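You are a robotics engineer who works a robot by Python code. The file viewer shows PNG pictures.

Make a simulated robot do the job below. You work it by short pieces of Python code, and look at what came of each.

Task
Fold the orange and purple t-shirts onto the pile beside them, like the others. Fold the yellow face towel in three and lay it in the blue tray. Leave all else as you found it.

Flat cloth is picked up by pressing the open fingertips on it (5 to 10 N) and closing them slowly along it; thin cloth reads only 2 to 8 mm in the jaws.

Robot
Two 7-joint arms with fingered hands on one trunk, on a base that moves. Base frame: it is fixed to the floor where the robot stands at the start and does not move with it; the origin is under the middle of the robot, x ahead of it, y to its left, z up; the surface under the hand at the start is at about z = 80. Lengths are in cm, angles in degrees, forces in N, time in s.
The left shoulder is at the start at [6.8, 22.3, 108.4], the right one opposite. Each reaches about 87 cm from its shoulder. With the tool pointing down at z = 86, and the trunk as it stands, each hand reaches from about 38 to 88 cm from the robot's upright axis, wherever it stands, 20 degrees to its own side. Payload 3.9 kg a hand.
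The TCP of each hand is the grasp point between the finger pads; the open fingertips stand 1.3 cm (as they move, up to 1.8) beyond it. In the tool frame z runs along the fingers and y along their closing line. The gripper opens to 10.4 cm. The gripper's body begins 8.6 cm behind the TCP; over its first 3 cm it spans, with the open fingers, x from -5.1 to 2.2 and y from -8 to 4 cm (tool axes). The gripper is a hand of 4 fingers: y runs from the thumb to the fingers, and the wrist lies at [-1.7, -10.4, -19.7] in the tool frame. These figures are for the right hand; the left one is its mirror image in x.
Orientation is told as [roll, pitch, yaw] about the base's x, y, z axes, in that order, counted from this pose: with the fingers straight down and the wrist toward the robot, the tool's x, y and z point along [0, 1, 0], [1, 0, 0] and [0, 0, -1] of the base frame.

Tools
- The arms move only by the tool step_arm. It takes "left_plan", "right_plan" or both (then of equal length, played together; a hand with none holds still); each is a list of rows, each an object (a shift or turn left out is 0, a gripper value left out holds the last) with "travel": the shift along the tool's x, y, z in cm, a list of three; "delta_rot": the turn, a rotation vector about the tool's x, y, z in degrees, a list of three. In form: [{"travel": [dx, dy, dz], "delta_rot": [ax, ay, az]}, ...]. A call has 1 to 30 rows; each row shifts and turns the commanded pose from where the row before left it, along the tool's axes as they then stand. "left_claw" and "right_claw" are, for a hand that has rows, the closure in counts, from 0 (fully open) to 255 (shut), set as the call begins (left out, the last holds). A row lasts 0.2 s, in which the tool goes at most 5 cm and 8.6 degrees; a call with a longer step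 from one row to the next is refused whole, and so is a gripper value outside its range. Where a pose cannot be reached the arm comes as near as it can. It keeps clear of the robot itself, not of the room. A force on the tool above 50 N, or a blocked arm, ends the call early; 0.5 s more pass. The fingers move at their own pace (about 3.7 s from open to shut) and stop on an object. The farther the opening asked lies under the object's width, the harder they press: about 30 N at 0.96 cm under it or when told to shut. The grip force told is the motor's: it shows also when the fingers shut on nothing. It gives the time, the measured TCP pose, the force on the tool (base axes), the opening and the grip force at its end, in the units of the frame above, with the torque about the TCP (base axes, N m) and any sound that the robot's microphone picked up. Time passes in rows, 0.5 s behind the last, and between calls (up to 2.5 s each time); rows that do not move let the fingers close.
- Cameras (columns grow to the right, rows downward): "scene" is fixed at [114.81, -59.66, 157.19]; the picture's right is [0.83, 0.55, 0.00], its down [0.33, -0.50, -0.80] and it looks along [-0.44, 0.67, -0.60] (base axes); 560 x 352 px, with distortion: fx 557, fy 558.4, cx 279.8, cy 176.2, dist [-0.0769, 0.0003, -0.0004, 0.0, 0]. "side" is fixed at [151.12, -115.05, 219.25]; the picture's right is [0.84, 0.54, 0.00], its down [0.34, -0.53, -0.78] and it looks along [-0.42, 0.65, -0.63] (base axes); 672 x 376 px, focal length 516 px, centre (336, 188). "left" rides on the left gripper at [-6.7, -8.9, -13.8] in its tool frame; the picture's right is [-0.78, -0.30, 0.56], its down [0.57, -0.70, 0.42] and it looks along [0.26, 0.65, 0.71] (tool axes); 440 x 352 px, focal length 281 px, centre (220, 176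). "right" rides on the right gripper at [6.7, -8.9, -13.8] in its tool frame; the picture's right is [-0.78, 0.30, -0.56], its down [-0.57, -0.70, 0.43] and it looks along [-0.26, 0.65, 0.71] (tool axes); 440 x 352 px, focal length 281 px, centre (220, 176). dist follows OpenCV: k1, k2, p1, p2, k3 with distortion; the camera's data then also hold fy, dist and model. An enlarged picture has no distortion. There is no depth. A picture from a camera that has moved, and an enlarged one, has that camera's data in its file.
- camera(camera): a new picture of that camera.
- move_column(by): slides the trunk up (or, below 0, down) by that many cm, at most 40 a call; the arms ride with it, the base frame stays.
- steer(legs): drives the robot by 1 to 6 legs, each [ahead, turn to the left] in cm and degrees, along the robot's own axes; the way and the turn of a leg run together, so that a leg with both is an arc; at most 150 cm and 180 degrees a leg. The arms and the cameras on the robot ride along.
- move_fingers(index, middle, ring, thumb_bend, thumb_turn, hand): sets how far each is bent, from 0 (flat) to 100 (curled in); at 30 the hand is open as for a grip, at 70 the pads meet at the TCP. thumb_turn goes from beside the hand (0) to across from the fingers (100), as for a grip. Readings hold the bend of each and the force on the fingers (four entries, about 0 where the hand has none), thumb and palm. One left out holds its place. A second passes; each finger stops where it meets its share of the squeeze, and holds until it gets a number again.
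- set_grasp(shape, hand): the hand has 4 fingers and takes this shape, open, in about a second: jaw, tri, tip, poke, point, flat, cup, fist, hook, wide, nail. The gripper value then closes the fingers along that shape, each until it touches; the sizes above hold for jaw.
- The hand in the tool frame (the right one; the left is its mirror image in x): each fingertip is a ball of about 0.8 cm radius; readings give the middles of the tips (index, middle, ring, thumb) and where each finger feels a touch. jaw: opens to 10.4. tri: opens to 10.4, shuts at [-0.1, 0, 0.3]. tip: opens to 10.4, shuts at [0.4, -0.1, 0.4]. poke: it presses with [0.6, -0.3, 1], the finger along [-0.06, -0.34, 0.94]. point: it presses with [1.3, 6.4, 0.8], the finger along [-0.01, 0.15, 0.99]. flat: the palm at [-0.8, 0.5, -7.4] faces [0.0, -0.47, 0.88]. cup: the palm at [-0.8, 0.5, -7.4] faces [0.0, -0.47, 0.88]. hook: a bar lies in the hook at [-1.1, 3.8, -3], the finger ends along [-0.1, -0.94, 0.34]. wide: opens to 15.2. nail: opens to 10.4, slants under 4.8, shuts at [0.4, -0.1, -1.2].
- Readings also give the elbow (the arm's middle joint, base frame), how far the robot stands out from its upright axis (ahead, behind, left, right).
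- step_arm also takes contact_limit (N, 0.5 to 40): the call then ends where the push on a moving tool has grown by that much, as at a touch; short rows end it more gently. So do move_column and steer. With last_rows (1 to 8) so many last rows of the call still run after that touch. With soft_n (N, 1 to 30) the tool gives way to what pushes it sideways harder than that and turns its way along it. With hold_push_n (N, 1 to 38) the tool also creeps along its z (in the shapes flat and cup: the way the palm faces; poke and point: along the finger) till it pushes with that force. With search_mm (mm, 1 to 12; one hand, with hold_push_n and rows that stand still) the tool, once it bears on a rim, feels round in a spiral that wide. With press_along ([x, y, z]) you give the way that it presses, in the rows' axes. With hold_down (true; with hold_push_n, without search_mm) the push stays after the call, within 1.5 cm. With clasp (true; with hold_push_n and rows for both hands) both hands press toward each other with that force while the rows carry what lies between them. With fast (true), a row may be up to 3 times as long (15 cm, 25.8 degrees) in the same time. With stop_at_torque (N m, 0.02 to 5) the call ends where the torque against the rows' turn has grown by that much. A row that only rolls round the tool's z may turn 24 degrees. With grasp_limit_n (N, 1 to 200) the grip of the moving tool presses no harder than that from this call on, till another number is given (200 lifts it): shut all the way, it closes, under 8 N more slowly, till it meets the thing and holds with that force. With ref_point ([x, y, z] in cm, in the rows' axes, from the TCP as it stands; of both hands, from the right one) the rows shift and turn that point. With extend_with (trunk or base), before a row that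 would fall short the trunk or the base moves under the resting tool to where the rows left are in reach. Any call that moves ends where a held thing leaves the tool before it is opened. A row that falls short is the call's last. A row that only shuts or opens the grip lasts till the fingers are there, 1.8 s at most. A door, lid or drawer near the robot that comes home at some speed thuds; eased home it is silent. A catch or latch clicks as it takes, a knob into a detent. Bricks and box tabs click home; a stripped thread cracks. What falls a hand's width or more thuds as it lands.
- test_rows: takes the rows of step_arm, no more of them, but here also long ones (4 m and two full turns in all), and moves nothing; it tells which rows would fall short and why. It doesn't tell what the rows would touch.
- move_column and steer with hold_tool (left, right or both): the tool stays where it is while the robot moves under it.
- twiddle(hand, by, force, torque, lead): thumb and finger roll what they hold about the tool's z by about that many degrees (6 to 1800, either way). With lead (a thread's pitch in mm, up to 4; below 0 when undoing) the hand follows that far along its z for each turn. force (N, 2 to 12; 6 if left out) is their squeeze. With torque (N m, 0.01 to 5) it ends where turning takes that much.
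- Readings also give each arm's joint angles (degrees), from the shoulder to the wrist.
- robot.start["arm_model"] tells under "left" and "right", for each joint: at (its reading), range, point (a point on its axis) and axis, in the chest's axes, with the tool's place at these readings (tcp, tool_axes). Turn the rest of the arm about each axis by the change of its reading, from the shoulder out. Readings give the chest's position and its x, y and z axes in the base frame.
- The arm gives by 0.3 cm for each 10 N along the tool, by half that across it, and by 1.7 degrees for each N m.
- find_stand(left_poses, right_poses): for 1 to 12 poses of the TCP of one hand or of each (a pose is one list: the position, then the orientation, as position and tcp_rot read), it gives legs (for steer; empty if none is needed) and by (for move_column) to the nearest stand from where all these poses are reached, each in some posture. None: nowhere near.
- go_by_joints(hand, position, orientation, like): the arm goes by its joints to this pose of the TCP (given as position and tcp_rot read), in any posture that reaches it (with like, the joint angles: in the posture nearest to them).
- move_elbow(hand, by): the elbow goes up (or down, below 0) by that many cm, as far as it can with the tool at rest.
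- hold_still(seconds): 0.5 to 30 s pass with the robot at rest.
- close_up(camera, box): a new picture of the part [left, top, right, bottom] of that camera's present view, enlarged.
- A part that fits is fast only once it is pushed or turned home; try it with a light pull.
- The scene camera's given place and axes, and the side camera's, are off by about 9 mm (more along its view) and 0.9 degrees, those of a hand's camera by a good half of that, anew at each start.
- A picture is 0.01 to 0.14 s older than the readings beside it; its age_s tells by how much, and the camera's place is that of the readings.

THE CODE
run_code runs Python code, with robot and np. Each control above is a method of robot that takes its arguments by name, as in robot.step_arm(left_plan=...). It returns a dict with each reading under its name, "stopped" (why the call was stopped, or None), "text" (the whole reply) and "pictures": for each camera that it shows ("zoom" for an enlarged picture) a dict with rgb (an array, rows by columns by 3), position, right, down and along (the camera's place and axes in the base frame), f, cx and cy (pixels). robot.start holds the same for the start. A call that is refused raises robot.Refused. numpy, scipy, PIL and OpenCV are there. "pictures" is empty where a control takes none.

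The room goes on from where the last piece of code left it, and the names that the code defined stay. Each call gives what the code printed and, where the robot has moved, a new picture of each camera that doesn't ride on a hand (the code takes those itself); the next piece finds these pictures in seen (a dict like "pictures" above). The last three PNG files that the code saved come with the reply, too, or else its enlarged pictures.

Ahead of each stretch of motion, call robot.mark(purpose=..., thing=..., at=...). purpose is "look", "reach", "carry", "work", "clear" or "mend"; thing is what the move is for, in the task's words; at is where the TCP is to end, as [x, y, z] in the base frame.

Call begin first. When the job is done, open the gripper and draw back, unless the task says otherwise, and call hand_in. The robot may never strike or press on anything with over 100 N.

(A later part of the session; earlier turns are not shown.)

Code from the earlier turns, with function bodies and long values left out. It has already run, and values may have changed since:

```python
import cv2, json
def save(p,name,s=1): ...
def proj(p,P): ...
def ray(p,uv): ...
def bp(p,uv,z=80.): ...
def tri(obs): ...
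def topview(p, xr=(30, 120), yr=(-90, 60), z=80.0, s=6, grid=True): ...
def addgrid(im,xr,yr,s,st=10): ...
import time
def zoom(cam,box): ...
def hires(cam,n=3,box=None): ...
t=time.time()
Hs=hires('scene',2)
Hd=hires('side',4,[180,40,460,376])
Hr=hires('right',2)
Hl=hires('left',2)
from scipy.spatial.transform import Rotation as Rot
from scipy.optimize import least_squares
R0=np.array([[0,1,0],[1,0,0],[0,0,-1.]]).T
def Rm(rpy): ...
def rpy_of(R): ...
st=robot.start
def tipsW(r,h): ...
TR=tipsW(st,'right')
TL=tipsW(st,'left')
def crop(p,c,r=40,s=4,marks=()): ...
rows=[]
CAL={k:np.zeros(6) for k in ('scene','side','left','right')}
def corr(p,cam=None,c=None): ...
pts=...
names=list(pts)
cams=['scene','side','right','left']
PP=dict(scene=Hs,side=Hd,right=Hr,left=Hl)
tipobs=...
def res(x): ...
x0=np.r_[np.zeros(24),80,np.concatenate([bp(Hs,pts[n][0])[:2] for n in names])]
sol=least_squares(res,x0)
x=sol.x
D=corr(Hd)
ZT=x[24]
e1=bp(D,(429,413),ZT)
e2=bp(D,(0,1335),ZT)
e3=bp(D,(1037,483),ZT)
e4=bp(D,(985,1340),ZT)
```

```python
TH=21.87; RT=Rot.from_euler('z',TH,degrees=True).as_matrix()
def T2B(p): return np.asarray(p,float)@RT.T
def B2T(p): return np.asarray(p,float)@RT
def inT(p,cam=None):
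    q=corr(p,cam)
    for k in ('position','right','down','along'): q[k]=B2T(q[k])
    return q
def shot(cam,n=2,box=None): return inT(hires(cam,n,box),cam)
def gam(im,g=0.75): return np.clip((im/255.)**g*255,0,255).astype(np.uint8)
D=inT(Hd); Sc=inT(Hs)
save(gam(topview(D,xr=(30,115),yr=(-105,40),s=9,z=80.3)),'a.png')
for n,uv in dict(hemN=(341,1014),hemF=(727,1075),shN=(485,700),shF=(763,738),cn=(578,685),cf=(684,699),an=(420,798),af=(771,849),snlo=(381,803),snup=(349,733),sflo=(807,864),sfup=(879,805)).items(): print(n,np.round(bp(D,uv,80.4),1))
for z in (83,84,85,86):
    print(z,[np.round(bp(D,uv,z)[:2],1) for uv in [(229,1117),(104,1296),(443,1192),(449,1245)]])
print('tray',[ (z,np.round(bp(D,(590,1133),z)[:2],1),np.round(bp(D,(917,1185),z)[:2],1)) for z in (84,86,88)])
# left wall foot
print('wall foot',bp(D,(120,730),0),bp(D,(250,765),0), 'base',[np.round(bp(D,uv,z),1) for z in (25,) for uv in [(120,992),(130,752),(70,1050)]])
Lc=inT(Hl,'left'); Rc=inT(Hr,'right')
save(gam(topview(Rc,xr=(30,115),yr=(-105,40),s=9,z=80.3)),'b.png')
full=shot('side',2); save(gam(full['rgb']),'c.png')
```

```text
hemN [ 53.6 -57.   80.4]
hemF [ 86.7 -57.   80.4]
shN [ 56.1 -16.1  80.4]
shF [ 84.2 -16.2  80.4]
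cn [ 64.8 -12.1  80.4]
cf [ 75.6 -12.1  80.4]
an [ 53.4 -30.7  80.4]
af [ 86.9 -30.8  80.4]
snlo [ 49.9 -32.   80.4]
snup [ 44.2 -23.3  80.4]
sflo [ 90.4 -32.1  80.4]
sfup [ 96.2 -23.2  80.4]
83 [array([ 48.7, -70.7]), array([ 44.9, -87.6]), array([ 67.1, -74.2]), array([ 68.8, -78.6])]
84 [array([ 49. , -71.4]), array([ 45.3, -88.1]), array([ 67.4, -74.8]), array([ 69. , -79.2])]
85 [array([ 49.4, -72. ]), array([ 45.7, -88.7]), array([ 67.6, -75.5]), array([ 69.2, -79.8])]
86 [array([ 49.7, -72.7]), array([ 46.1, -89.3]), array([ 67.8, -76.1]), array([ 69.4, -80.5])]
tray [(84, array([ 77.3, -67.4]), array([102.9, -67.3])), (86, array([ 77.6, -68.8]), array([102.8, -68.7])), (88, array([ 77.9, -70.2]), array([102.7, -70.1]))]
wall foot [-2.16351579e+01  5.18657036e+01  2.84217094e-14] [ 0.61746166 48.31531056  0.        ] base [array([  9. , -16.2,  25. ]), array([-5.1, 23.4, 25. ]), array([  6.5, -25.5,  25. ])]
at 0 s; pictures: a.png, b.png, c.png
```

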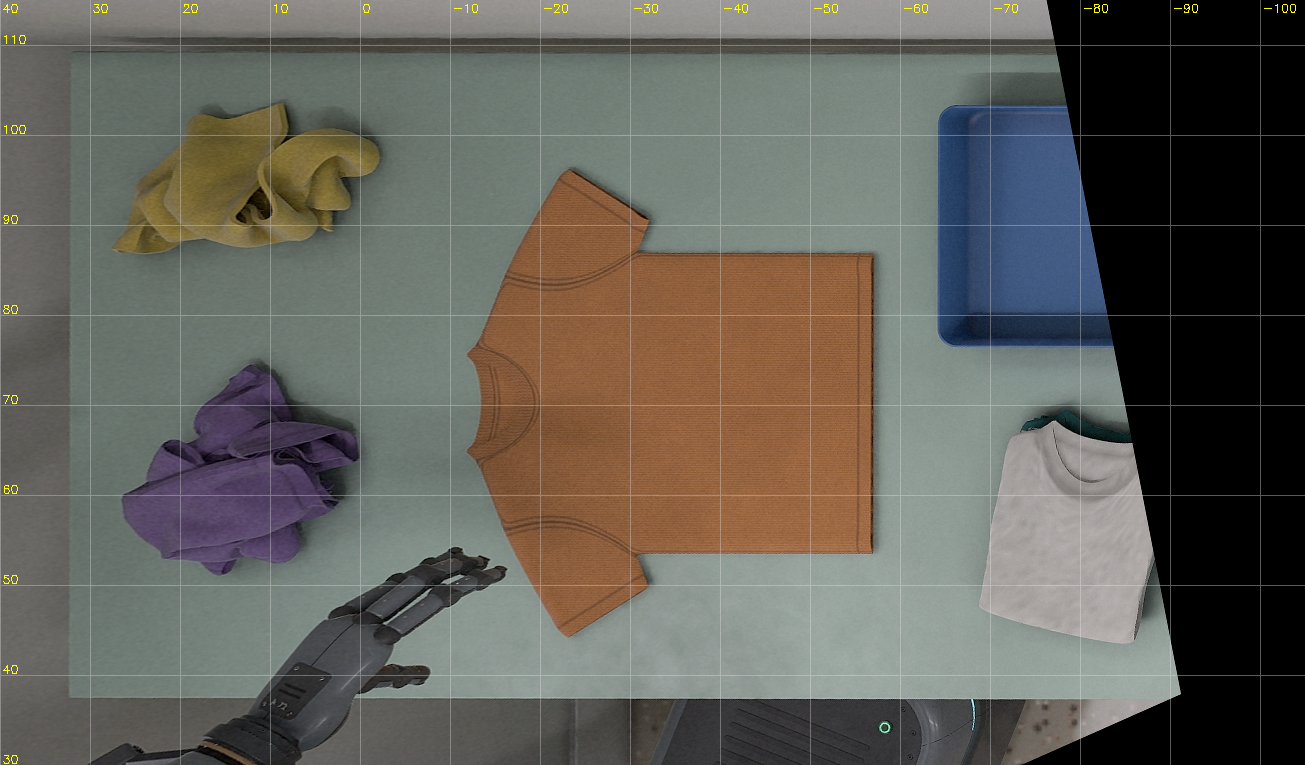

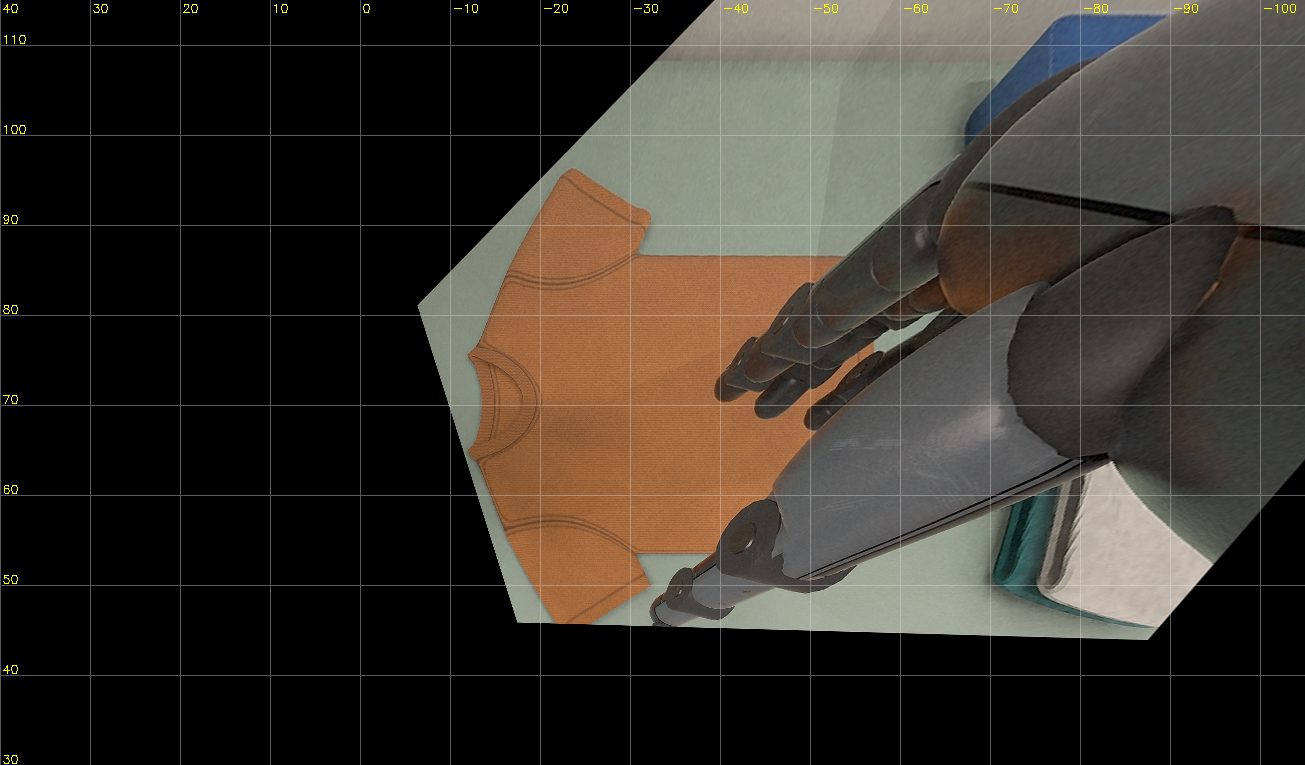

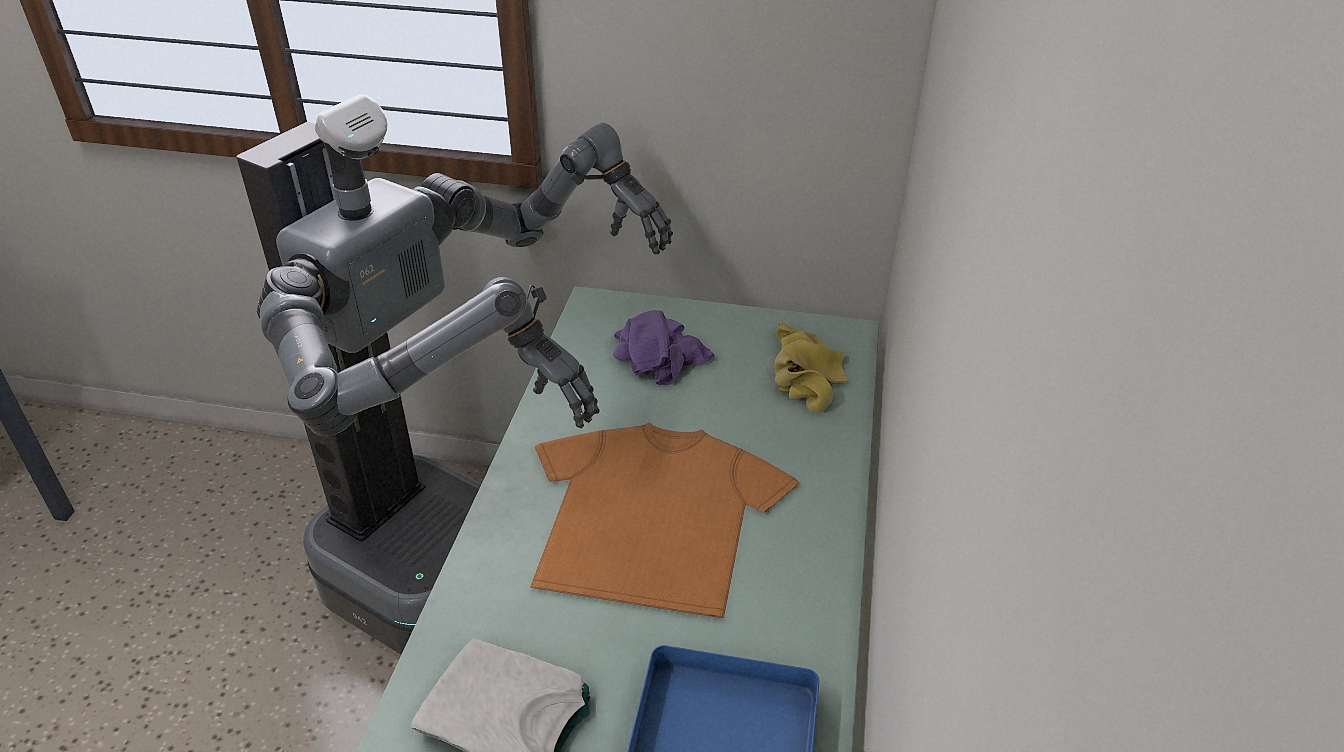

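```python
AM=robot.start['arm_model']
def rotm(a,th):
    K=np.array([[0,-a[2],a[1]],[a[2],0,-a[0]],[-a[1],a[0],0]]); return np.eye(3)+np.sin(th)*K+(1-np.cos(th))*K@K
for h in AM:
    m=AM[h]; m['A']=np.array([np.array(a)/np.linalg.norm(a) for a in m['axis']]); m['P']=np.array(m['point']); m['q0']=np.array(m['at']); m['rg']=np.array(m['range'])
    U,_,Vt=np.linalg.svd(np.array(m['tool_axes']).T); m['Rt']=U@Vt
def fk(h,q):
    m=AM[h]; R=np.eye(3); t=np.zeros(3); Ps=[]; As=[]
    for i in range(7):
        Ps.append(R@m['P'][i]+t); As.append(R@m['A'][i])
        Ri=rotm(m['A'][i],np.radians(q[i]-m['q0'][i])); t=t+R@(m['P'][i]-Ri@m['P'][i]); R=R@Ri
    return R@np.array(m['tcp'])+t, R@m['Rt'], np.array(Ps), np.array(As)
def ik(h,p,R,q,it=60,null=0.05):
    m=AM[h]; q=np.array(q,float); mid=m['rg'].mean(1); half=(m['rg'][:,1]-m['rg'][:,0])/2
    for k in range(it):
        pp,RR,Ps,As=fk(h,q)
        e=np.r_[p-pp,30*Rot.from_matrix(R@RR.T).as_rotvec()]
        J=np.vstack([np.cross(As,pp-Ps).T,30*As.T])
        Jp=J.T@np.linalg.inv(J@J.T+4*np.eye(6))
        s=(q-mid)/half
        dq=Jp@e+(np.eye(7)-Jp@J)@(-null*s**5*5)*(k<it-10)
        dq*=min(1,0.25/max(1e-9,np.abs(dq).max()))
        q=np.clip(q+np.degrees(dq),m['rg'][:,0]+1,m['rg'][:,1]-1)
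    pp,RR,Ps,As=fk(h,q)
    return q,np.linalg.norm(p-pp),np.degrees(Rot.from_matrix(R@RR.T).magnitude()),Ps
qL=np.array(st['left_joint angles']); qR=np.array(st['right_joint angles'])
np.set_printoptions(suppress=True,linewidth=160,precision=2)
for cz in (108.4,120):
  print('chest',cz)
  for h,q,sg in (('left',qL,1),('right',qR,-1)):
    for p in [(56,20,81),(42,20,117),(80,20,81),(45,12,81),(75,8,81)]:
        P=np.array([p[0],sg*p[1],p[2]-cz]); q2,e,er,Ps=ik(h,P,R0,q,150)
        print(h,p,np.round(q2),round(e,1),round(er,1),'elbow',np.round(Ps[3]+[0,0,cz]))
# base outline
F=inT(full,'side') if False else full
for uv in [(306,535),(322,512),(365,592),(415,600),(470,485),(420,458)]:
    print(uv,[np.round(T2B(bp(F,uv,z))[:2]) for z in (20,25,30)])
```

```text
chest 108.4
left (56, 20, 81) [ 34.  68. -49. 124.  35. -69.  66.] 0.0 0.0 elbow [ 21.  47. 100.]
left (42, 20, 117) [ 98. 102. -47. 137. 106. -90.  63.] 0.0 0.0 elbow [ 14.  48. 122.]
left (80, 20, 81) [ 63.  30. -48.  51.  44. -57.  32.] 0.0 0.0 elbow [ 35.  29. 100.]
left (45, 12, 81) [ 13.  41. -41. 139.   9. -95.  58.] 0.0 0.0 elbow [16. 39. 86.]
left (75, 8, 81) [ 64.  30. -60.  69.  40. -64.  54.] 0.0 0.0 elbow [ 35.  29. 100.]
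right (56, 20, 81) [  78.   79.  -86.  109. -120.   50. -117.] 0.0 0.0 elbow [ 25. -46. 114.]
right (42, 20, 117) [ 108.  100.  -62.  116.  -77.   91. -136.] 0.0 0.0 elbow [ 14. -48. 122.]
right (80, 20, 81) [  78.   36.  -81.   30.  -90.   44. -168.] 0.0 0.0 elbow [ 37. -30. 107.]
right (45, 12, 81) [  82.   74.  -88.  131. -130.   66.  -93.] 0.0 0.0 elbow [ 27. -44. 115.]
right (75, 8, 81) [  87.   35.  -92.   50. -100.   46. -138.] 0.0 0.0 elbow [ 37. -28. 110.]
chest 120
left (56, 20, 81) [ 15.  45. -39. 110.  15. -66.  52.] 0.0 0.0 elbow [ 16.  41. 100.]
left (42, 20, 117) [-15. 111.  48. 143.  94. -74.  68.] 2.3 3.2 elbow [  9.  49. 132.]
left (80, 20, 81) [ 66.  20. -68.  27.  59. -37.  30.] 0.0 0.0 elbow [ 36.  24. 110.]
left (45, 12, 81) [ -5.  25. -39. 124.  -9. -77.  46.] 0.0 0.0 elbow [ 7. 33. 93.]
left (75, 8, 81) [ 56.  19. -58.  53.  29. -52.  52.] 0.0 0.0 elbow [ 34.  25. 106.]
right (56, 20, 81) [  67.   68.  -88.  101. -136.   44. -108.] 0.0 0.0 elbow [ 28. -44. 120.]
right (42, 20, 117) [  59.  105.  -27.  130.  -85.   78. -130.] 0.0 0.0 elbow [ 12. -49. 130.]
right (80, 20, 81) [  69.   19.  -79.    5.  -80.   33. -171.] 1.0 14.4 elbow [ 36. -23. 112.]
right (45, 12, 81) [  70.   63.  -94.  122. -149.   63.  -84.] 0.0 0.0 elbow [ 30. -42. 119.]
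right (75, 8, 81) [  76.   24.  -94.   34. -101.   36. -141.] 0.0 0.0 elbow [ 37. -24. 115.]
(306, 535) [array([-23., -15.]), array([-19., -17.]), array([-14., -20.])]
(322, 512) [array([-26.,  -7.]), array([-21., -10.]), array([-17., -13.])]
(365, 592) [array([  3., -20.]), array([  7., -22.]), array([ 11., -25.])]
(415, 600) [array([ 15., -15.]), array([ 18., -18.]), array([ 22., -20.])]
(470, 485) [array([ 0., 22.]), array([ 4., 18.]), array([ 8., 15.])]
(420, 458) [array([-18.,  22.]), array([-14.,  19.]), array([-10.,  15.])]
at 0 s; pictures: none, as the robot has not moved
```

```python
LAST=dict(robot.start)
def upd(r):
    global LAST
    LAST={**LAST,**{k:v for k,v in r.items() if k!='pictures'}}; return r
def pose(h): return B2T(LAST[h+'_position']), RT.T@Rm(LAST[h+'_tcp_rot'])
def basepose():
    x,y,hd=LAST['robot x, y, heading']; p=B2T([x,y,0]); return p[0],p[1],hd-TH
def Rt(yaw=0,pitch=0,roll=0):
    # table-frame hand orientation; pitch<0 points the fingers forward
    return Rm([roll,pitch,yaw])
def show(hs=('left','right'),tips=False):
    print('t',LAST['time_s'],'stopped',LAST.get('stopped'),'base',np.round(basepose(),1),'chest z',LAST['chest position'][2])
    for h in hs:
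        p,R=pose(h)
        print(' ',h,np.round(p,2),'rpy',np.round(rpy_of(R),1),'F',np.round(B2T(LAST[h+'_wrist_force']),1),'w',LAST[h+'_width'],'g',LAST[h+'_grasp_force'],'ff',LAST[h+'_finger forces'],'q',np.round(LAST[h+'_joint angles']),'elb',np.round(B2T(LAST[h+'_elbow'])))
        if tips: print('     tips',LAST[h+'_fingertips'],LAST[h+'_bend'])
def mark(purpose,thing,at): robot.mark(purpose=purpose,thing=thing,at=[float(round(a,1)) for a in T2B(at)])
def wrap(a): return (a+180)%360-180
def legs_to(u,v,hd,back=False):
    u0,v0,h0=basepose(); d=np.hypot(u-u0,v-v0); a=np.degrees(np.arctan2(v-v0,u-u0))
    if back: a=wrap(a+180); d=-d
    return [[0,float(wrap(a-h0))],[float(d),0],[0,float(wrap(hd-a))]]
L=legs_to(5,-36,0); print(L)
mark('reach','orange t-shirt',[61.6,-17,82])
r=upd(robot.steer(legs=L)); print(r['text']); show()
```

```text
[[0, -60.01930369127909], [36.37170740050182, 0], [0, 81.98930369127908]]
time_s: 8.5
left_position: [38.62, 25.22, 98.05]
left_tcp_rot: [-0.4, -0.3, 21.8]
left_wrist_force: [0.1, 0.2, -0.3]
left_wrist_torque: [-0.03, -0.01, -0.01]
left_width: 10.37
left_grasp_force: 0.0
left_shape: jaw
left_bend: [30.0, 30.0, 30.0, 30.0, 98.0]
left_finger forces: [0.0, 0.1, 0.1, 0.0, 0.1, 0.0]
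left_fingertips: [[-1.18, 5.86, 0.3], [1.09, 6.14, 0.43], [3.47, 5.96, 0.04], [-0.05, -6.04, 0.15]]
left_joint angles: [-5.7, 48.6, 43.8, 134.8, 65.6, -105.1, 11.6]
left_elbow: [7.9, 12.5, 90.68]
right_position: [75.31, -15.67, 96.51]
right_tcp_rot: [-0.4, 0.2, 21.9]
right_wrist_force: [0.1, 0.1, -0.1]
right_wrist_torque: [-0.01, 0.0, 0.0]
right_width: 10.37
right_grasp_force: 0.1
right_shape: jaw
right_bend: [30.0, 30.0, 30.0, 30.0, 98.0]
right_finger forces: [0.0, 0.1, 0.0, 0.1, 0.0, 0.0]
right_fingertips: [[1.27, 5.9, 0.22], [-1.09, 5.92, 0.38], [-3.54, 6.06, 0.01], [-0.01, -6.0, 0.08]]
right_joint angles: [70.6, 50.0, -45.4, 98.5, -124.7, 89.8, -126.2]
right_elbow: [63.58, -54.1, 107.6]
trunk travel left (down, up): [-53.7, 40.3]
robot x, y, heading: [18.41, -31.81, 21.6]
stands out: [66.0, 24.0, 53.0, 45.0]
chest position: [18.63, -32.12, 108.36]
chest axes: [[0.9288, 0.3705, -0.0002], [-0.3705, 0.9288, 0.0002], [0.0003, -0.0001, 1.0]]
t 8.5 stopped None base [  5.2 -36.4  -0.3] chest z 108.36
  left [45.24  9.02 98.05] rpy [-0.4 -0.3 -0.1] F [ 0.2  0.1 -0.3] w 10.37 g 0.0 ff [0.0, 0.1, 0.1, 0.0, 0.1, 0.0] q [  -6.   49.   44.  135.   66. -105.   12.] elb [12.  9. 91.]
  right [ 64.05 -42.6   96.51] rpy [-0.4  0.2  0. ] F [ 0.1  0.1 -0.1] w 10.37 g 0.1 ff [0.0, 0.1, 0.0, 0.1, 0.0, 0.0] q [  71.   50.  -45.   98. -125.   90. -126.] elb [ 39. -74. 108.]
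at 9 s; pictures: scene, side
```

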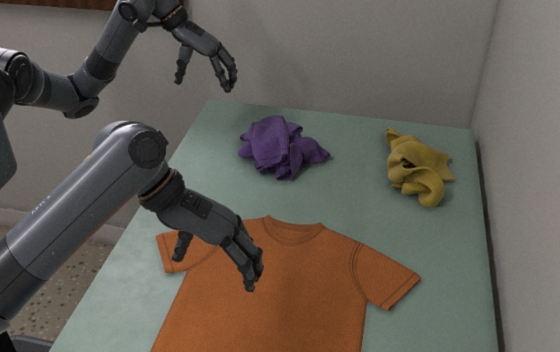

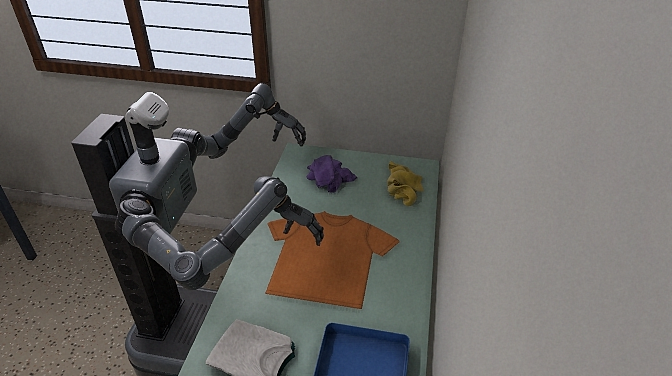

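```python
from scipy.spatial.transform import Slerp
from scipy.interpolate import PchipInterpolator, CubicSpline
def tipsT(h): 
    p,R=pose(h); return p+np.array(LAST[h+'_fingertips'])@R.T
def rows_from(start,poses):
    p,R=start; rows=[]
    for q,Q in poses:
        rows.append(dict(travel=[float(a) for a in R.T@(np.asarray(q,float)-p)],delta_rot=[float(a) for a in np.degrees(Rot.from_matrix(R.T@Q).as_rotvec())]))
        p,R=np.asarray(q,float),Q
    return rows
def test(**kw):
    a={h+'_plan':rows_from(pose(h),w) for h,w in kw.items()}
    r=robot.test_rows(**a); print(r['text']); return r
Hs2=shot('scene',2); Hd2=shot('side',4,[200,60,370,280])
rows=[]
for p in (Hs2,Hd2):
    rows.append(np.hstack([crop(p,proj(p,T[i]),40,4,proj(p,T)) for T in (tipsT('right'),tipsT('left')) for i in (1,3)]))
save(np.vstack(rows),'a.png')
Rc2=shot('right',2); Lc2=shot('left',2)
save(gam(topview(Rc2,xr=(40,115),yr=(-105,10),s=9,z=80.3)),'b.png'); save(gam(Lc2['rgb']),'c.png')
test(left=[([61.6,-17,82],Rt()),([48,-17,115],Rt(0,10)),([87,-17,83],Rt())],right=[([61.6,-54.5,82],Rt()),([48,-54.5,115],Rt(0,10)),([87,-54.5,83],Rt())])
```

```text
every row is in reach
left fingertips at the last pose, as now bent (base frame): [[93.0, 17.7, 82.7], [92.2, 19.8, 82.6], [91.3, 22.1, 83.0], [81.5, 14.4, 82.9]]
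right fingertips at the last pose, as now bent (base frame): [[106.1, -14.8, 82.7], [107.0, -16.9, 82.6], [107.9, -19.2, 83.0], [95.5, -20.4, 82.9]]
at 9 s; pictures: scene, side, a.png, b.png, c.png
```

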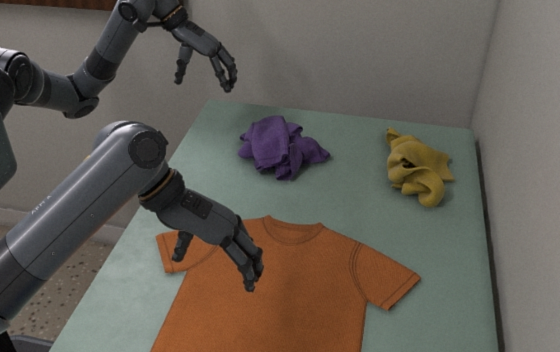

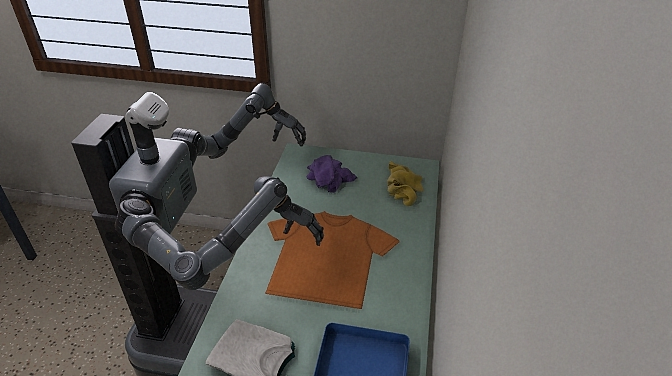

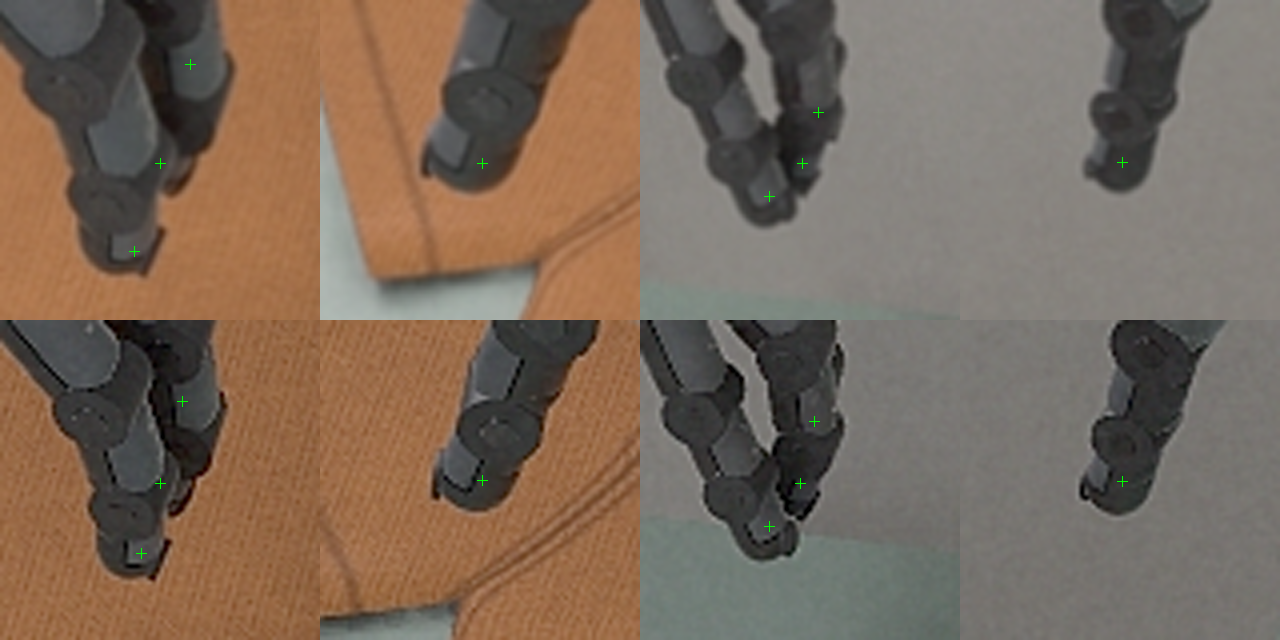

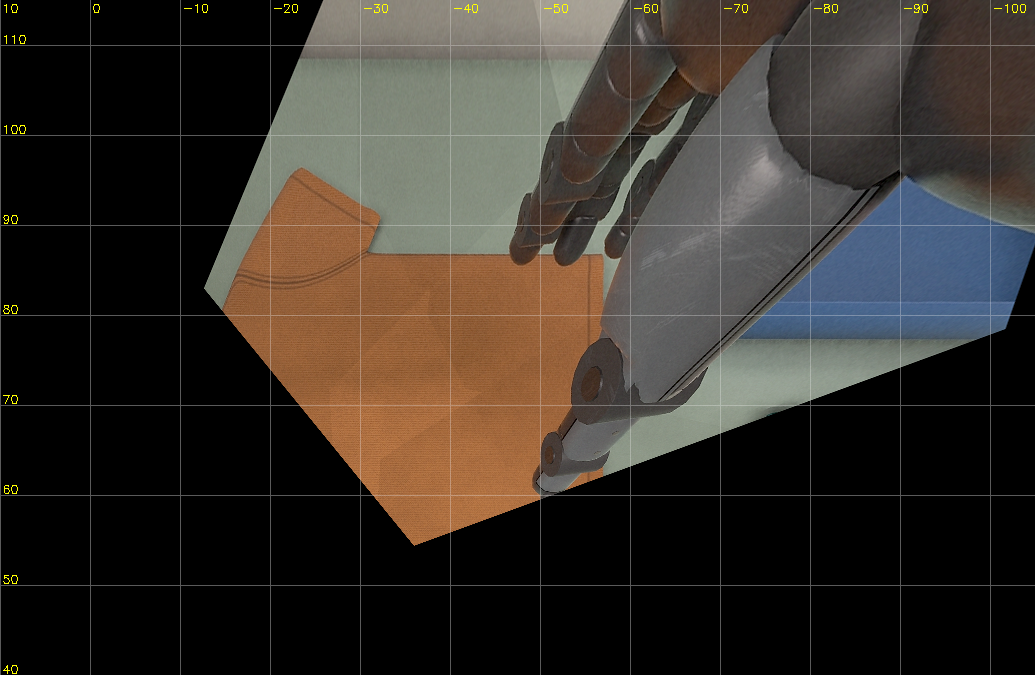

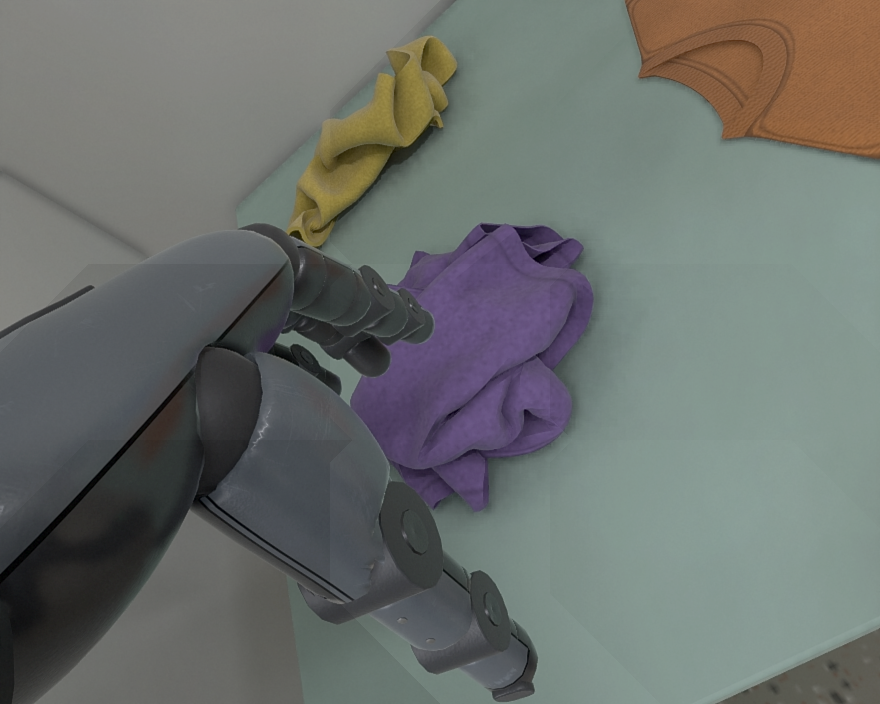

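```python
def sample(paths,speed=20.,rspeed=36.,ease=True,nmin=1):
    """paths: {hand:[(p,R),...]} with the start first, equal counts. Smooth, shared timing."""
    hs=list(paths); K=len(paths[hs[0]])
    seg=np.zeros(K-1)
    for h in hs:
        w=paths[h]
        for i in range(K-1):
            seg[i]=max(seg[i],np.linalg.norm(np.array(w[i+1][0])-w[i][0])/speed,np.degrees(Rot.from_matrix(w[i][1].T@w[i+1][1]).magnitude())/rspeed,1e-3)
    t=np.r_[0,np.cumsum(seg)]
    n=max(nmin,int(np.ceil(t[-1]/0.2))+(1 if ease else 0))
    while True:
        wts=np.ones(n)
        if ease and n>=3: wts[0]=wts[-1]=.45
        if ease and n>=7: wts[1]=wts[-2]=.85
        ts=np.cumsum(wts)/wts.sum()*t[-1]; ts[-1]=t[-1]; ts=np.minimum(ts,t[-1])
        out={}; ok=True
        for h in hs:
            w=paths[h]; P=np.array([a[0] for a in w],float)
            pp=PchipInterpolator(t,P)(ts) if K>2 else P[0]+np.outer(ts/t[-1],P[1]-P[0])
            RR=Slerp(t,Rot.from_matrix([a[1] for a in w]))(ts).as_matrix()
            out[h]=list(zip(pp,RR))
            for r in rows_from(w[0],out[h]):
                if np.linalg.norm(r['travel'])>4.9 or np.linalg.norm(r['delta_rot'])>8.4: ok=False
        if ok: return out
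        n+=1
def plan(left=None,right=None,speed=20.,rspeed=36.,ease=True,nmin=1):
    paths={h:[pose(h)]+[(np.array(p,float),R) for p,R in w] for h,w in (('left',left),('right',right)) if w is not None}
    S=sample(paths,speed,rspeed,ease,nmin)
    return {h:rows_from(paths[h][0],S[h]) for h in S},S
def go(left=None,right=None,speed=20.,rspeed=36.,ease=True,nmin=1,lc=None,rc=None,check=True,quiet=False,**kw):
    rows,S=plan(left,right,speed,rspeed,ease,nmin)
    n=len(next(iter(rows.values())))
    for i in range(0,n,30):
        a={h+'_plan':rows[h][i:i+30] for h in rows}
        if check:
            t=robot.test_rows(**a)
            if not t['text'].startswith('every row is in reach'):
                print('NOT MOVED:',t['text']); raise RuntimeError('reach')
        if lc is not None: a['left_claw']=int(lc)
        if rc is not None: a['right_claw']=int(rc)
        r=upd(robot.step_arm(**a,**kw))
        if r['stopped']: print('STOPPED',r['stopped']); break
    if 'sound' in r['text'].lower(): print([l for l in r['text'].split('\n') if 'sound' in l.lower()])
    if not quiet: show(tuple(rows))
    return r
def still(hs,n=1,lc=None,rc=None,quiet=False,**kw):
    a={h+'_plan':[dict(travel=[0,0,0]) for _ in range(n)] for h in hs}
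    if lc is not None: a['left_claw']=int(lc)
    if rc is not None: a['right_claw']=int(rc)
    r=upd(robot.step_arm(**a,**kw))
    if not quiet: show(hs,tips=True)
    return r
def claw(w): return int(round(255*(1-w/10.4)))
def toChest(p,R,base=None,cz=None):
    u,v,hd=base if base is not None else basepose(); cz=cz or LAST['chest position'][2]
    Z=Rot.from_euler('z',hd,degrees=True).as_matrix()
    return Z.T@(np.array(p,float)-[u,v,cz]),Z.T@R
qn=[60,35,-55,70,40,-62,45]
q,e,er,Ps=ik('right',*toChest([78.6,-54,90],Rt()),qn,150); print(q,e,er,Ps[3])
mark('reach','orange t-shirt',[78.6,-54,82])
r=upd(robot.go_by_joints(hand='right',position=[float(a) for a in T2B([76,-54,91])],orientation=[0,0,TH],like=[float(a) for a in q])); show()
```

```text
[ 71.34  52.16 -65.48  84.65  56.96 -64.52  52.29] 1.5888218580782548e-14 2.633926074868266e-14 [ 33.25 -37.66  -1.02]
t 13.2 stopped None base [  5.2 -36.4  -0.3] chest z 108.31
  left [45.24  9.02 98.02] rpy [-0.4 -0.3 -0.2] F [0.2 0.  0. ] w 10.37 g 0.1 ff [0.0, 0.1, 0.0, 0.0, 0.0, 0.1] q [  -6.   49.   44.  135.   66. -105.   12.] elb [12.  9. 91.]
  right [ 75.98 -54.07  90.97] rpy [-0.2  0.  -0.1] F [ 0.1 -0.1  0.1] w 10.38 g 0.0 ff [0.0, 0.1, 0.1, 0.0, 0.0, 0.1] q [ 65.  54. -57.  92.  53. -71.  53.] elb [ 37. -76. 106.]
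at 13 s; pictures: scene, side
```

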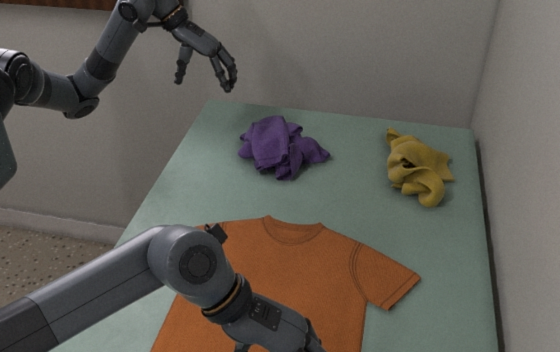

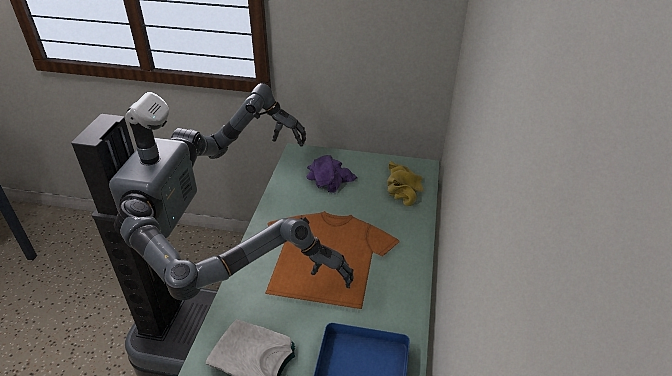

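```python
mark('reach','orange t-shirt',[78.6,-17.5,82])
go(left=[([72,-13,91],Rt()),([78.6,-17.5,83.2],Rt())],right=[([78,-54,87.5],Rt()),([78.6,-54,83.2],Rt())],lc=claw(5),rc=claw(5))
show(tips=True)
Lc=shot('left',1); Rc=shot('right',1)
def mk(p,pts,s=1,col=(0,255,0)):
    im=gam(p['rgb']).copy()
    if s!=1: im=cv2.resize(im,None,fx=s,fy=s,interpolation=cv2.INTER_CUBIC)
    for m in proj(p,np.array(pts,float).reshape(-1,3)): cv2.drawMarker(im,(int(m[0]*s),int(m[1]*s)),col,cv2.MARKER_CROSS,8,1)
    return im
def below(h,z=80.3):
    t=tipsT(h).copy(); t[:,2]=z; return t
save(np.hstack([mk(Lc,below('left'),1.5),mk(Rc,below('right'),1.5)]),'a.png')
```

```text
t 16.3 stopped None base [  5.2 -36.4  -0.3] chest z 108.38
  left [ 78.58 -17.37  83.19] rpy [ 0.1  0.  -0.3] F [-0.1 -0.1  0.2] w 4.99 g 0.1 ff [0.0, 0.0, 0.1, 0.0, 0.0, 0.0] q [ 48.  36. -36.  80.  34. -72.  37.] elb [37. -3. 95.]
  right [ 78.63 -53.85  83.2 ] rpy [0.3 0.1 0. ] F [-0.1 -0.1 -0.2] w 4.98 g 0.0 ff [0.0, 0.0, 0.0, 0.0, 0.0, 0.0] q [ 62.  47. -61.  82.  48. -62.  52.] elb [ 38. -74. 102.]
t 16.3 stopped None base [  5.2 -36.4  -0.3] chest z 108.38
  left [ 78.58 -17.37  83.19] rpy [ 0.1  0.  -0.3] F [-0.1 -0.1  0.2] w 4.99 g 0.1 ff [0.0, 0.0, 0.1, 0.0, 0.0, 0.0] q [ 48.  36. -36.  80.  34. -72.  37.] elb [37. -3. 95.]
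     tips [[-1.01, 3.31, 0.42], [1.07, 3.26, 0.44], [3.24, 3.29, 0.03], [0.08, -3.37, 0.31]] [51.0, 51.0, 51.0, 51.0, 100.0]
  right [ 78.63 -53.85  83.2 ] rpy [0.3 0.1 0. ] F [-0.1 -0.1 -0.2] w 4.98 g 0.0 ff [0.0, 0.0, 0.0, 0.0, 0.0, 0.0] q [ 62.  47. -61.  82.  48. -62.  52.] elb [ 38. -74. 102.]
     tips [[1.03, 3.23, 0.34], [-1.12, 3.38, 0.36], [-3.23, 3.32, -0.07], [0.03, -3.37, 0.26]] [51.0, 51.0, 51.0, 51.0, 100.0]
at 16 s; pictures: scene, side, a.png
```

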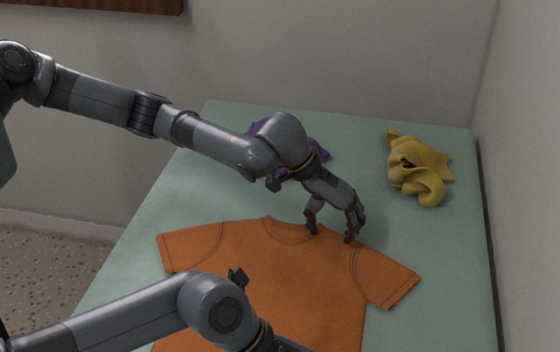

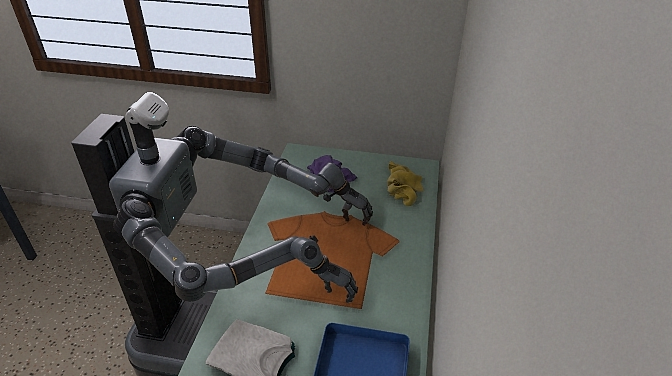

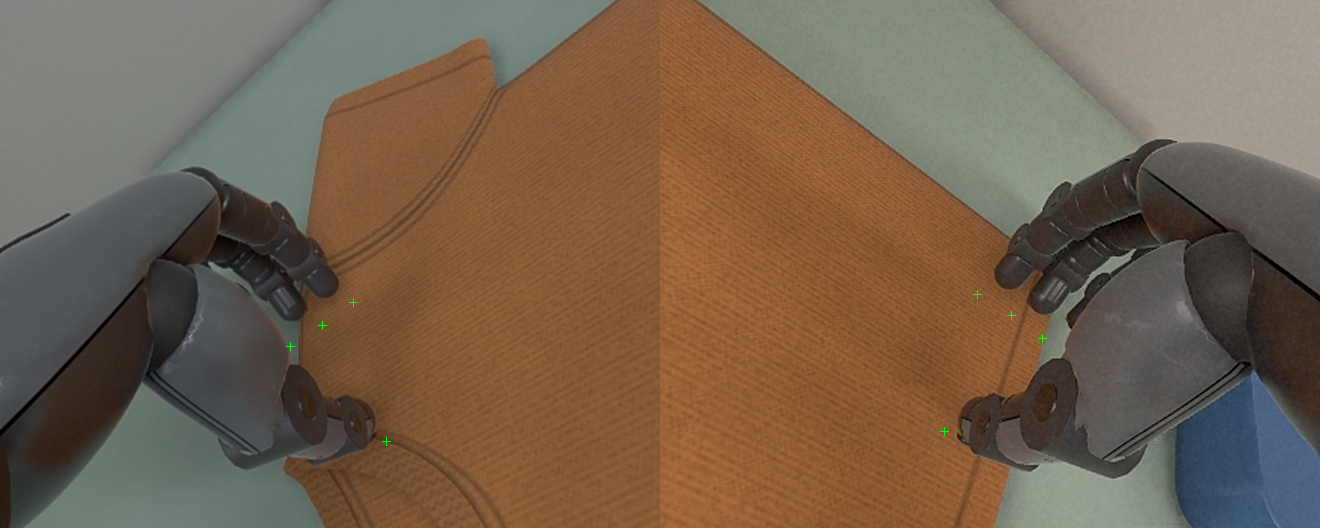

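```python
r=still(('left','right'),n=7,hold_push_n=7); print(r['text'][:300])
r=still(('left','right'),n=10,lc=255,rc=255,hold_push_n=7)
print([l for l in r['text'].split('\n') if 'touch' in l or 'sound' in l])
def handpics(name='a.png',s=1.5):
    global Lc,Rc
    Lc=shot('left',1); Rc=shot('right',1)
    save(np.hstack([gam(Lc['rgb']),gam(Rc['rgb'])]),name,s)
def zat(cam,P,half=40):
    base=inT(robot.start['pictures'][cam],cam) if cam in('scene','side') else inT(robot.camera(camera=cam)['pictures'][cam],cam)
    H,W=base['rgb'].shape[:2]; c=proj(base,np.array(P,float)); hw=half; hh=half*H/W
    x0=np.clip(c[0]-hw,0,W-2*hw); y0=np.clip(c[1]-hh,0,H-2*hh)
    return inT(zoom(cam,[x0,y0,x0+2*hw,y0+2*hh]),cam)
handpics()
save(np.hstack([gam(zat('side',pose(h)[0],56)['rgb']) for h in ('left','right')]),'b.png')
```

```text
t 18.0 stopped None base [  5.2 -36.4  -0.3] chest z 108.4
  left [ 78.7  -17.55  81.89] rpy [ 0.1 -0.4 -0.3] F [-0.3  1.1  5.7] w 4.99 g 0.1 ff [0.0, 0.1, 0.1, 0.1, 0.0, 0.0] q [ 48.  35. -36.  79.  33. -70.  38.] elb [36. -3. 95.]
     tips [[-1.01, 3.31, 0.42], [1.07, 3.26, 0.44], [3.24, 3.29, 0.03], [0.08, -3.37, 0.31]] [51.0, 51.0, 51.0, 51.0, 100.0]
  right [ 78.57 -53.97  81.21] rpy [0.3 0.  0. ] F [ 0.5 -0.4  0.8] w 4.98 g 0.0 ff [0.0, 0.0, 0.0, 0.1, 0.1, 0.1] q [ 60.  46. -61.  81.  46. -60.  52.] elb [ 38. -73. 101.]
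     tips [[1.03, 3.23, 0.34], [-1.12, 3.38, 0.36], [-3.23, 3.32, -0.07], [0.03, -3.37, 0.26]] [51.0, 51.0, 51.0, 51.0, 100.0]
time_s: 18.0
left_position: [79.57, 13.03, 81.89]
left_tcp_rot: [0.1, -0.4, 21.6]
left_wrist_force: [-0.7, 0.9, 5.7]
left_mean force: [-0.05, 0.27, 1.65]
left_wrist_torque: [-0.02, 0.0, 0.0]
left_width: 4.99
left_grasp_force: 0.1
left_shape: jaw
left_bend: [51.0, 51.0, 51.0, 51.0, 100.0]
left_finger
t 22.6 stopped None base [  5.2 -36.4  -0.3] chest z 108.39
  left [ 78.55 -17.59  81.96] rpy [ 0.1 -0.4 -0.3] F [-1.1  0.1  7.3] w 0.0 g 30.1 ff [0.0, 0.0, 0.1, 0.1, 0.0, 0.0] q [ 48.  35. -36.  79.  32. -70.  38.] elb [36. -3. 95.]
     tips [[-0.67, 0.36, 0.5], [1.07, 0.38, 0.54], [2.84, 0.04, 0.11], [-0.05, -1.14, 0.42]] [69.0, 71.0, 72.0, 70.0, 100.0]
  right [ 78.53 -53.81  81.15] rpy [ 0.4 -0.2  0. ] F [-1.3  1.4  6.9] w 0.0 g 30.0 ff [0.0, 0.1, 0.0, 0.0, 0.0, 0.0] q [ 60.  45. -61.  80.  46. -60.  53.] elb [ 38. -73. 101.]
     tips [[0.74, 0.33, 0.39], [-1.02, 0.33, 0.38], [-2.96, 0.02, 0.11], [-0.09, -1.07, 0.32]] [70.0, 71.0, 72.0, 69.0, 100.0]
[]
at 23 s; pictures: scene, side, a.png, b.png
```

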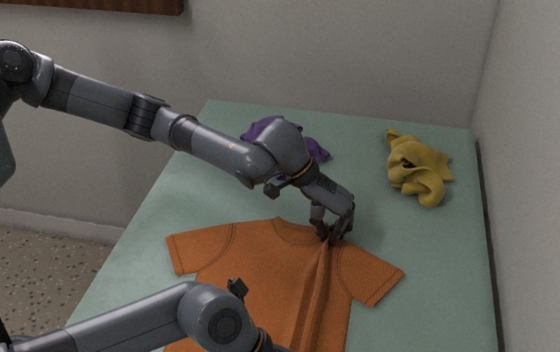

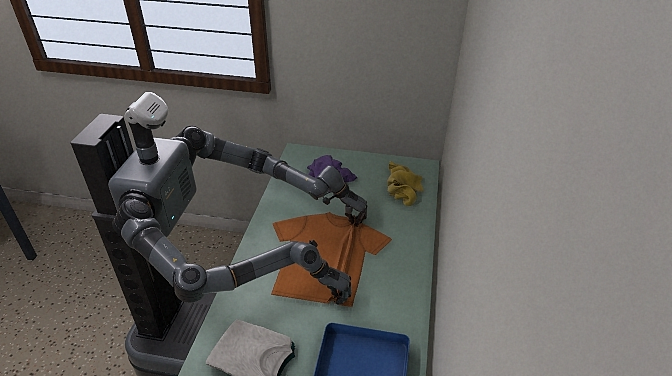

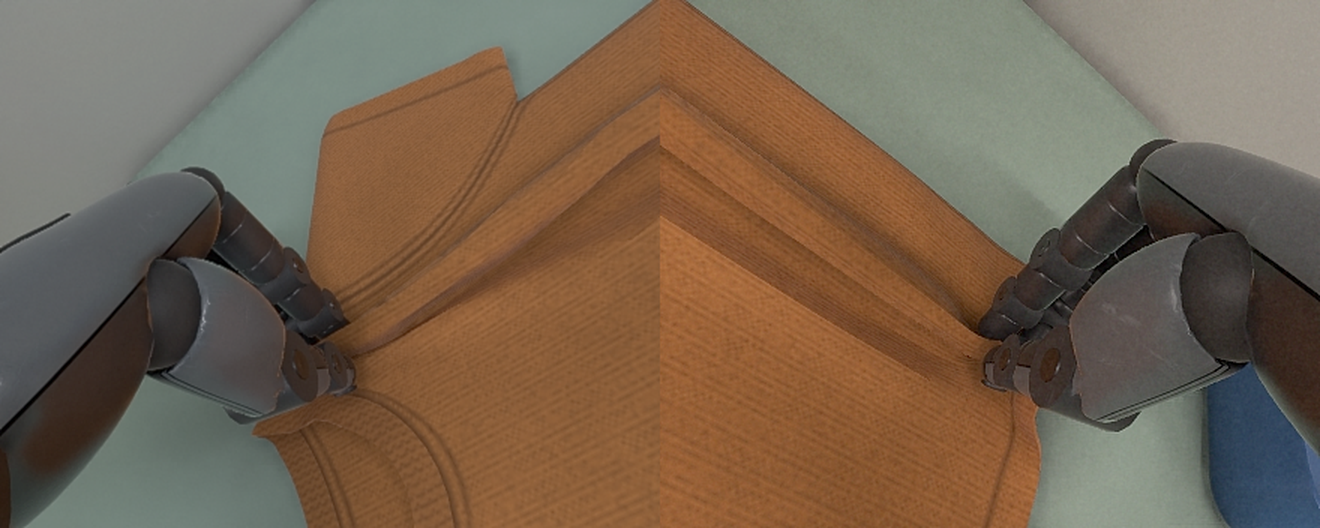

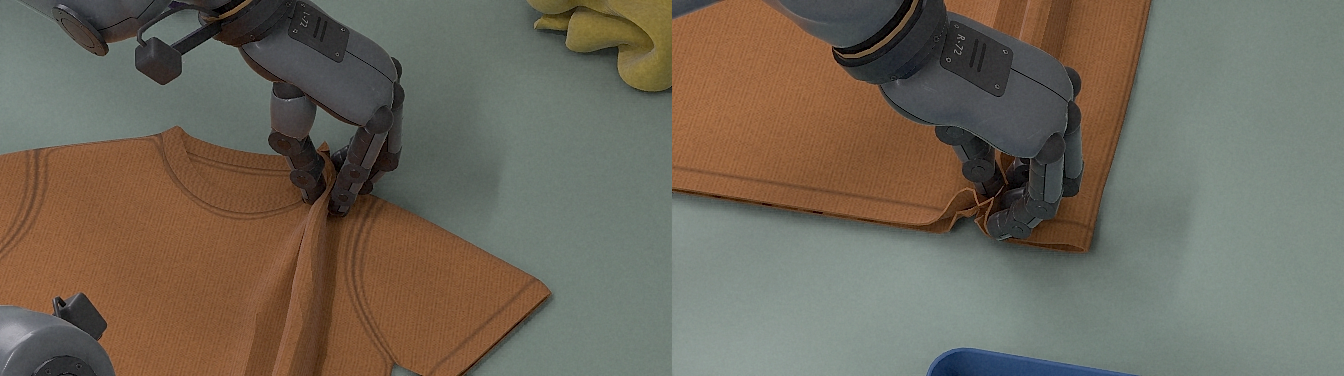

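```python
mark('work','orange t-shirt',[91,-17.5,114])
go(left=[([82,-17.4,94],Rt(0,-12))],right=[([82,-54.0,93.4],Rt(0,-12))],speed=14)
handpics()
save(gam(zat('side',[75,-38,88],90)['rgb']),'b.png',2)
```

```text
t 24.3 stopped None base [  5.2 -36.4  -0.3] chest z 108.34
  left [ 82.15 -17.3   93.4 ] rpy [ -0.1 -11.7   0.3] F [-0.3 -1.6 -1.4] w 0.0 g 30.2 ff [0.0, 0.0, 0.0, 0.1, 0.1, 0.1] q [ 54.  37. -32.  82.  30. -70.  38.] elb [38. -3. 98.]
  right [ 82.18 -54.02  92.78] rpy [ -0.3 -11.7   0.1] F [-0.   1.  -0.8] w 0.0 g 30.3 ff [0.0, 0.0, 0.0, 0.1, 0.0, 0.1] q [ 66.  49. -57.  84.  42. -61.  54.] elb [ 38. -74. 105.]
at 25 s; pictures: scene, side, a.png, b.png
```

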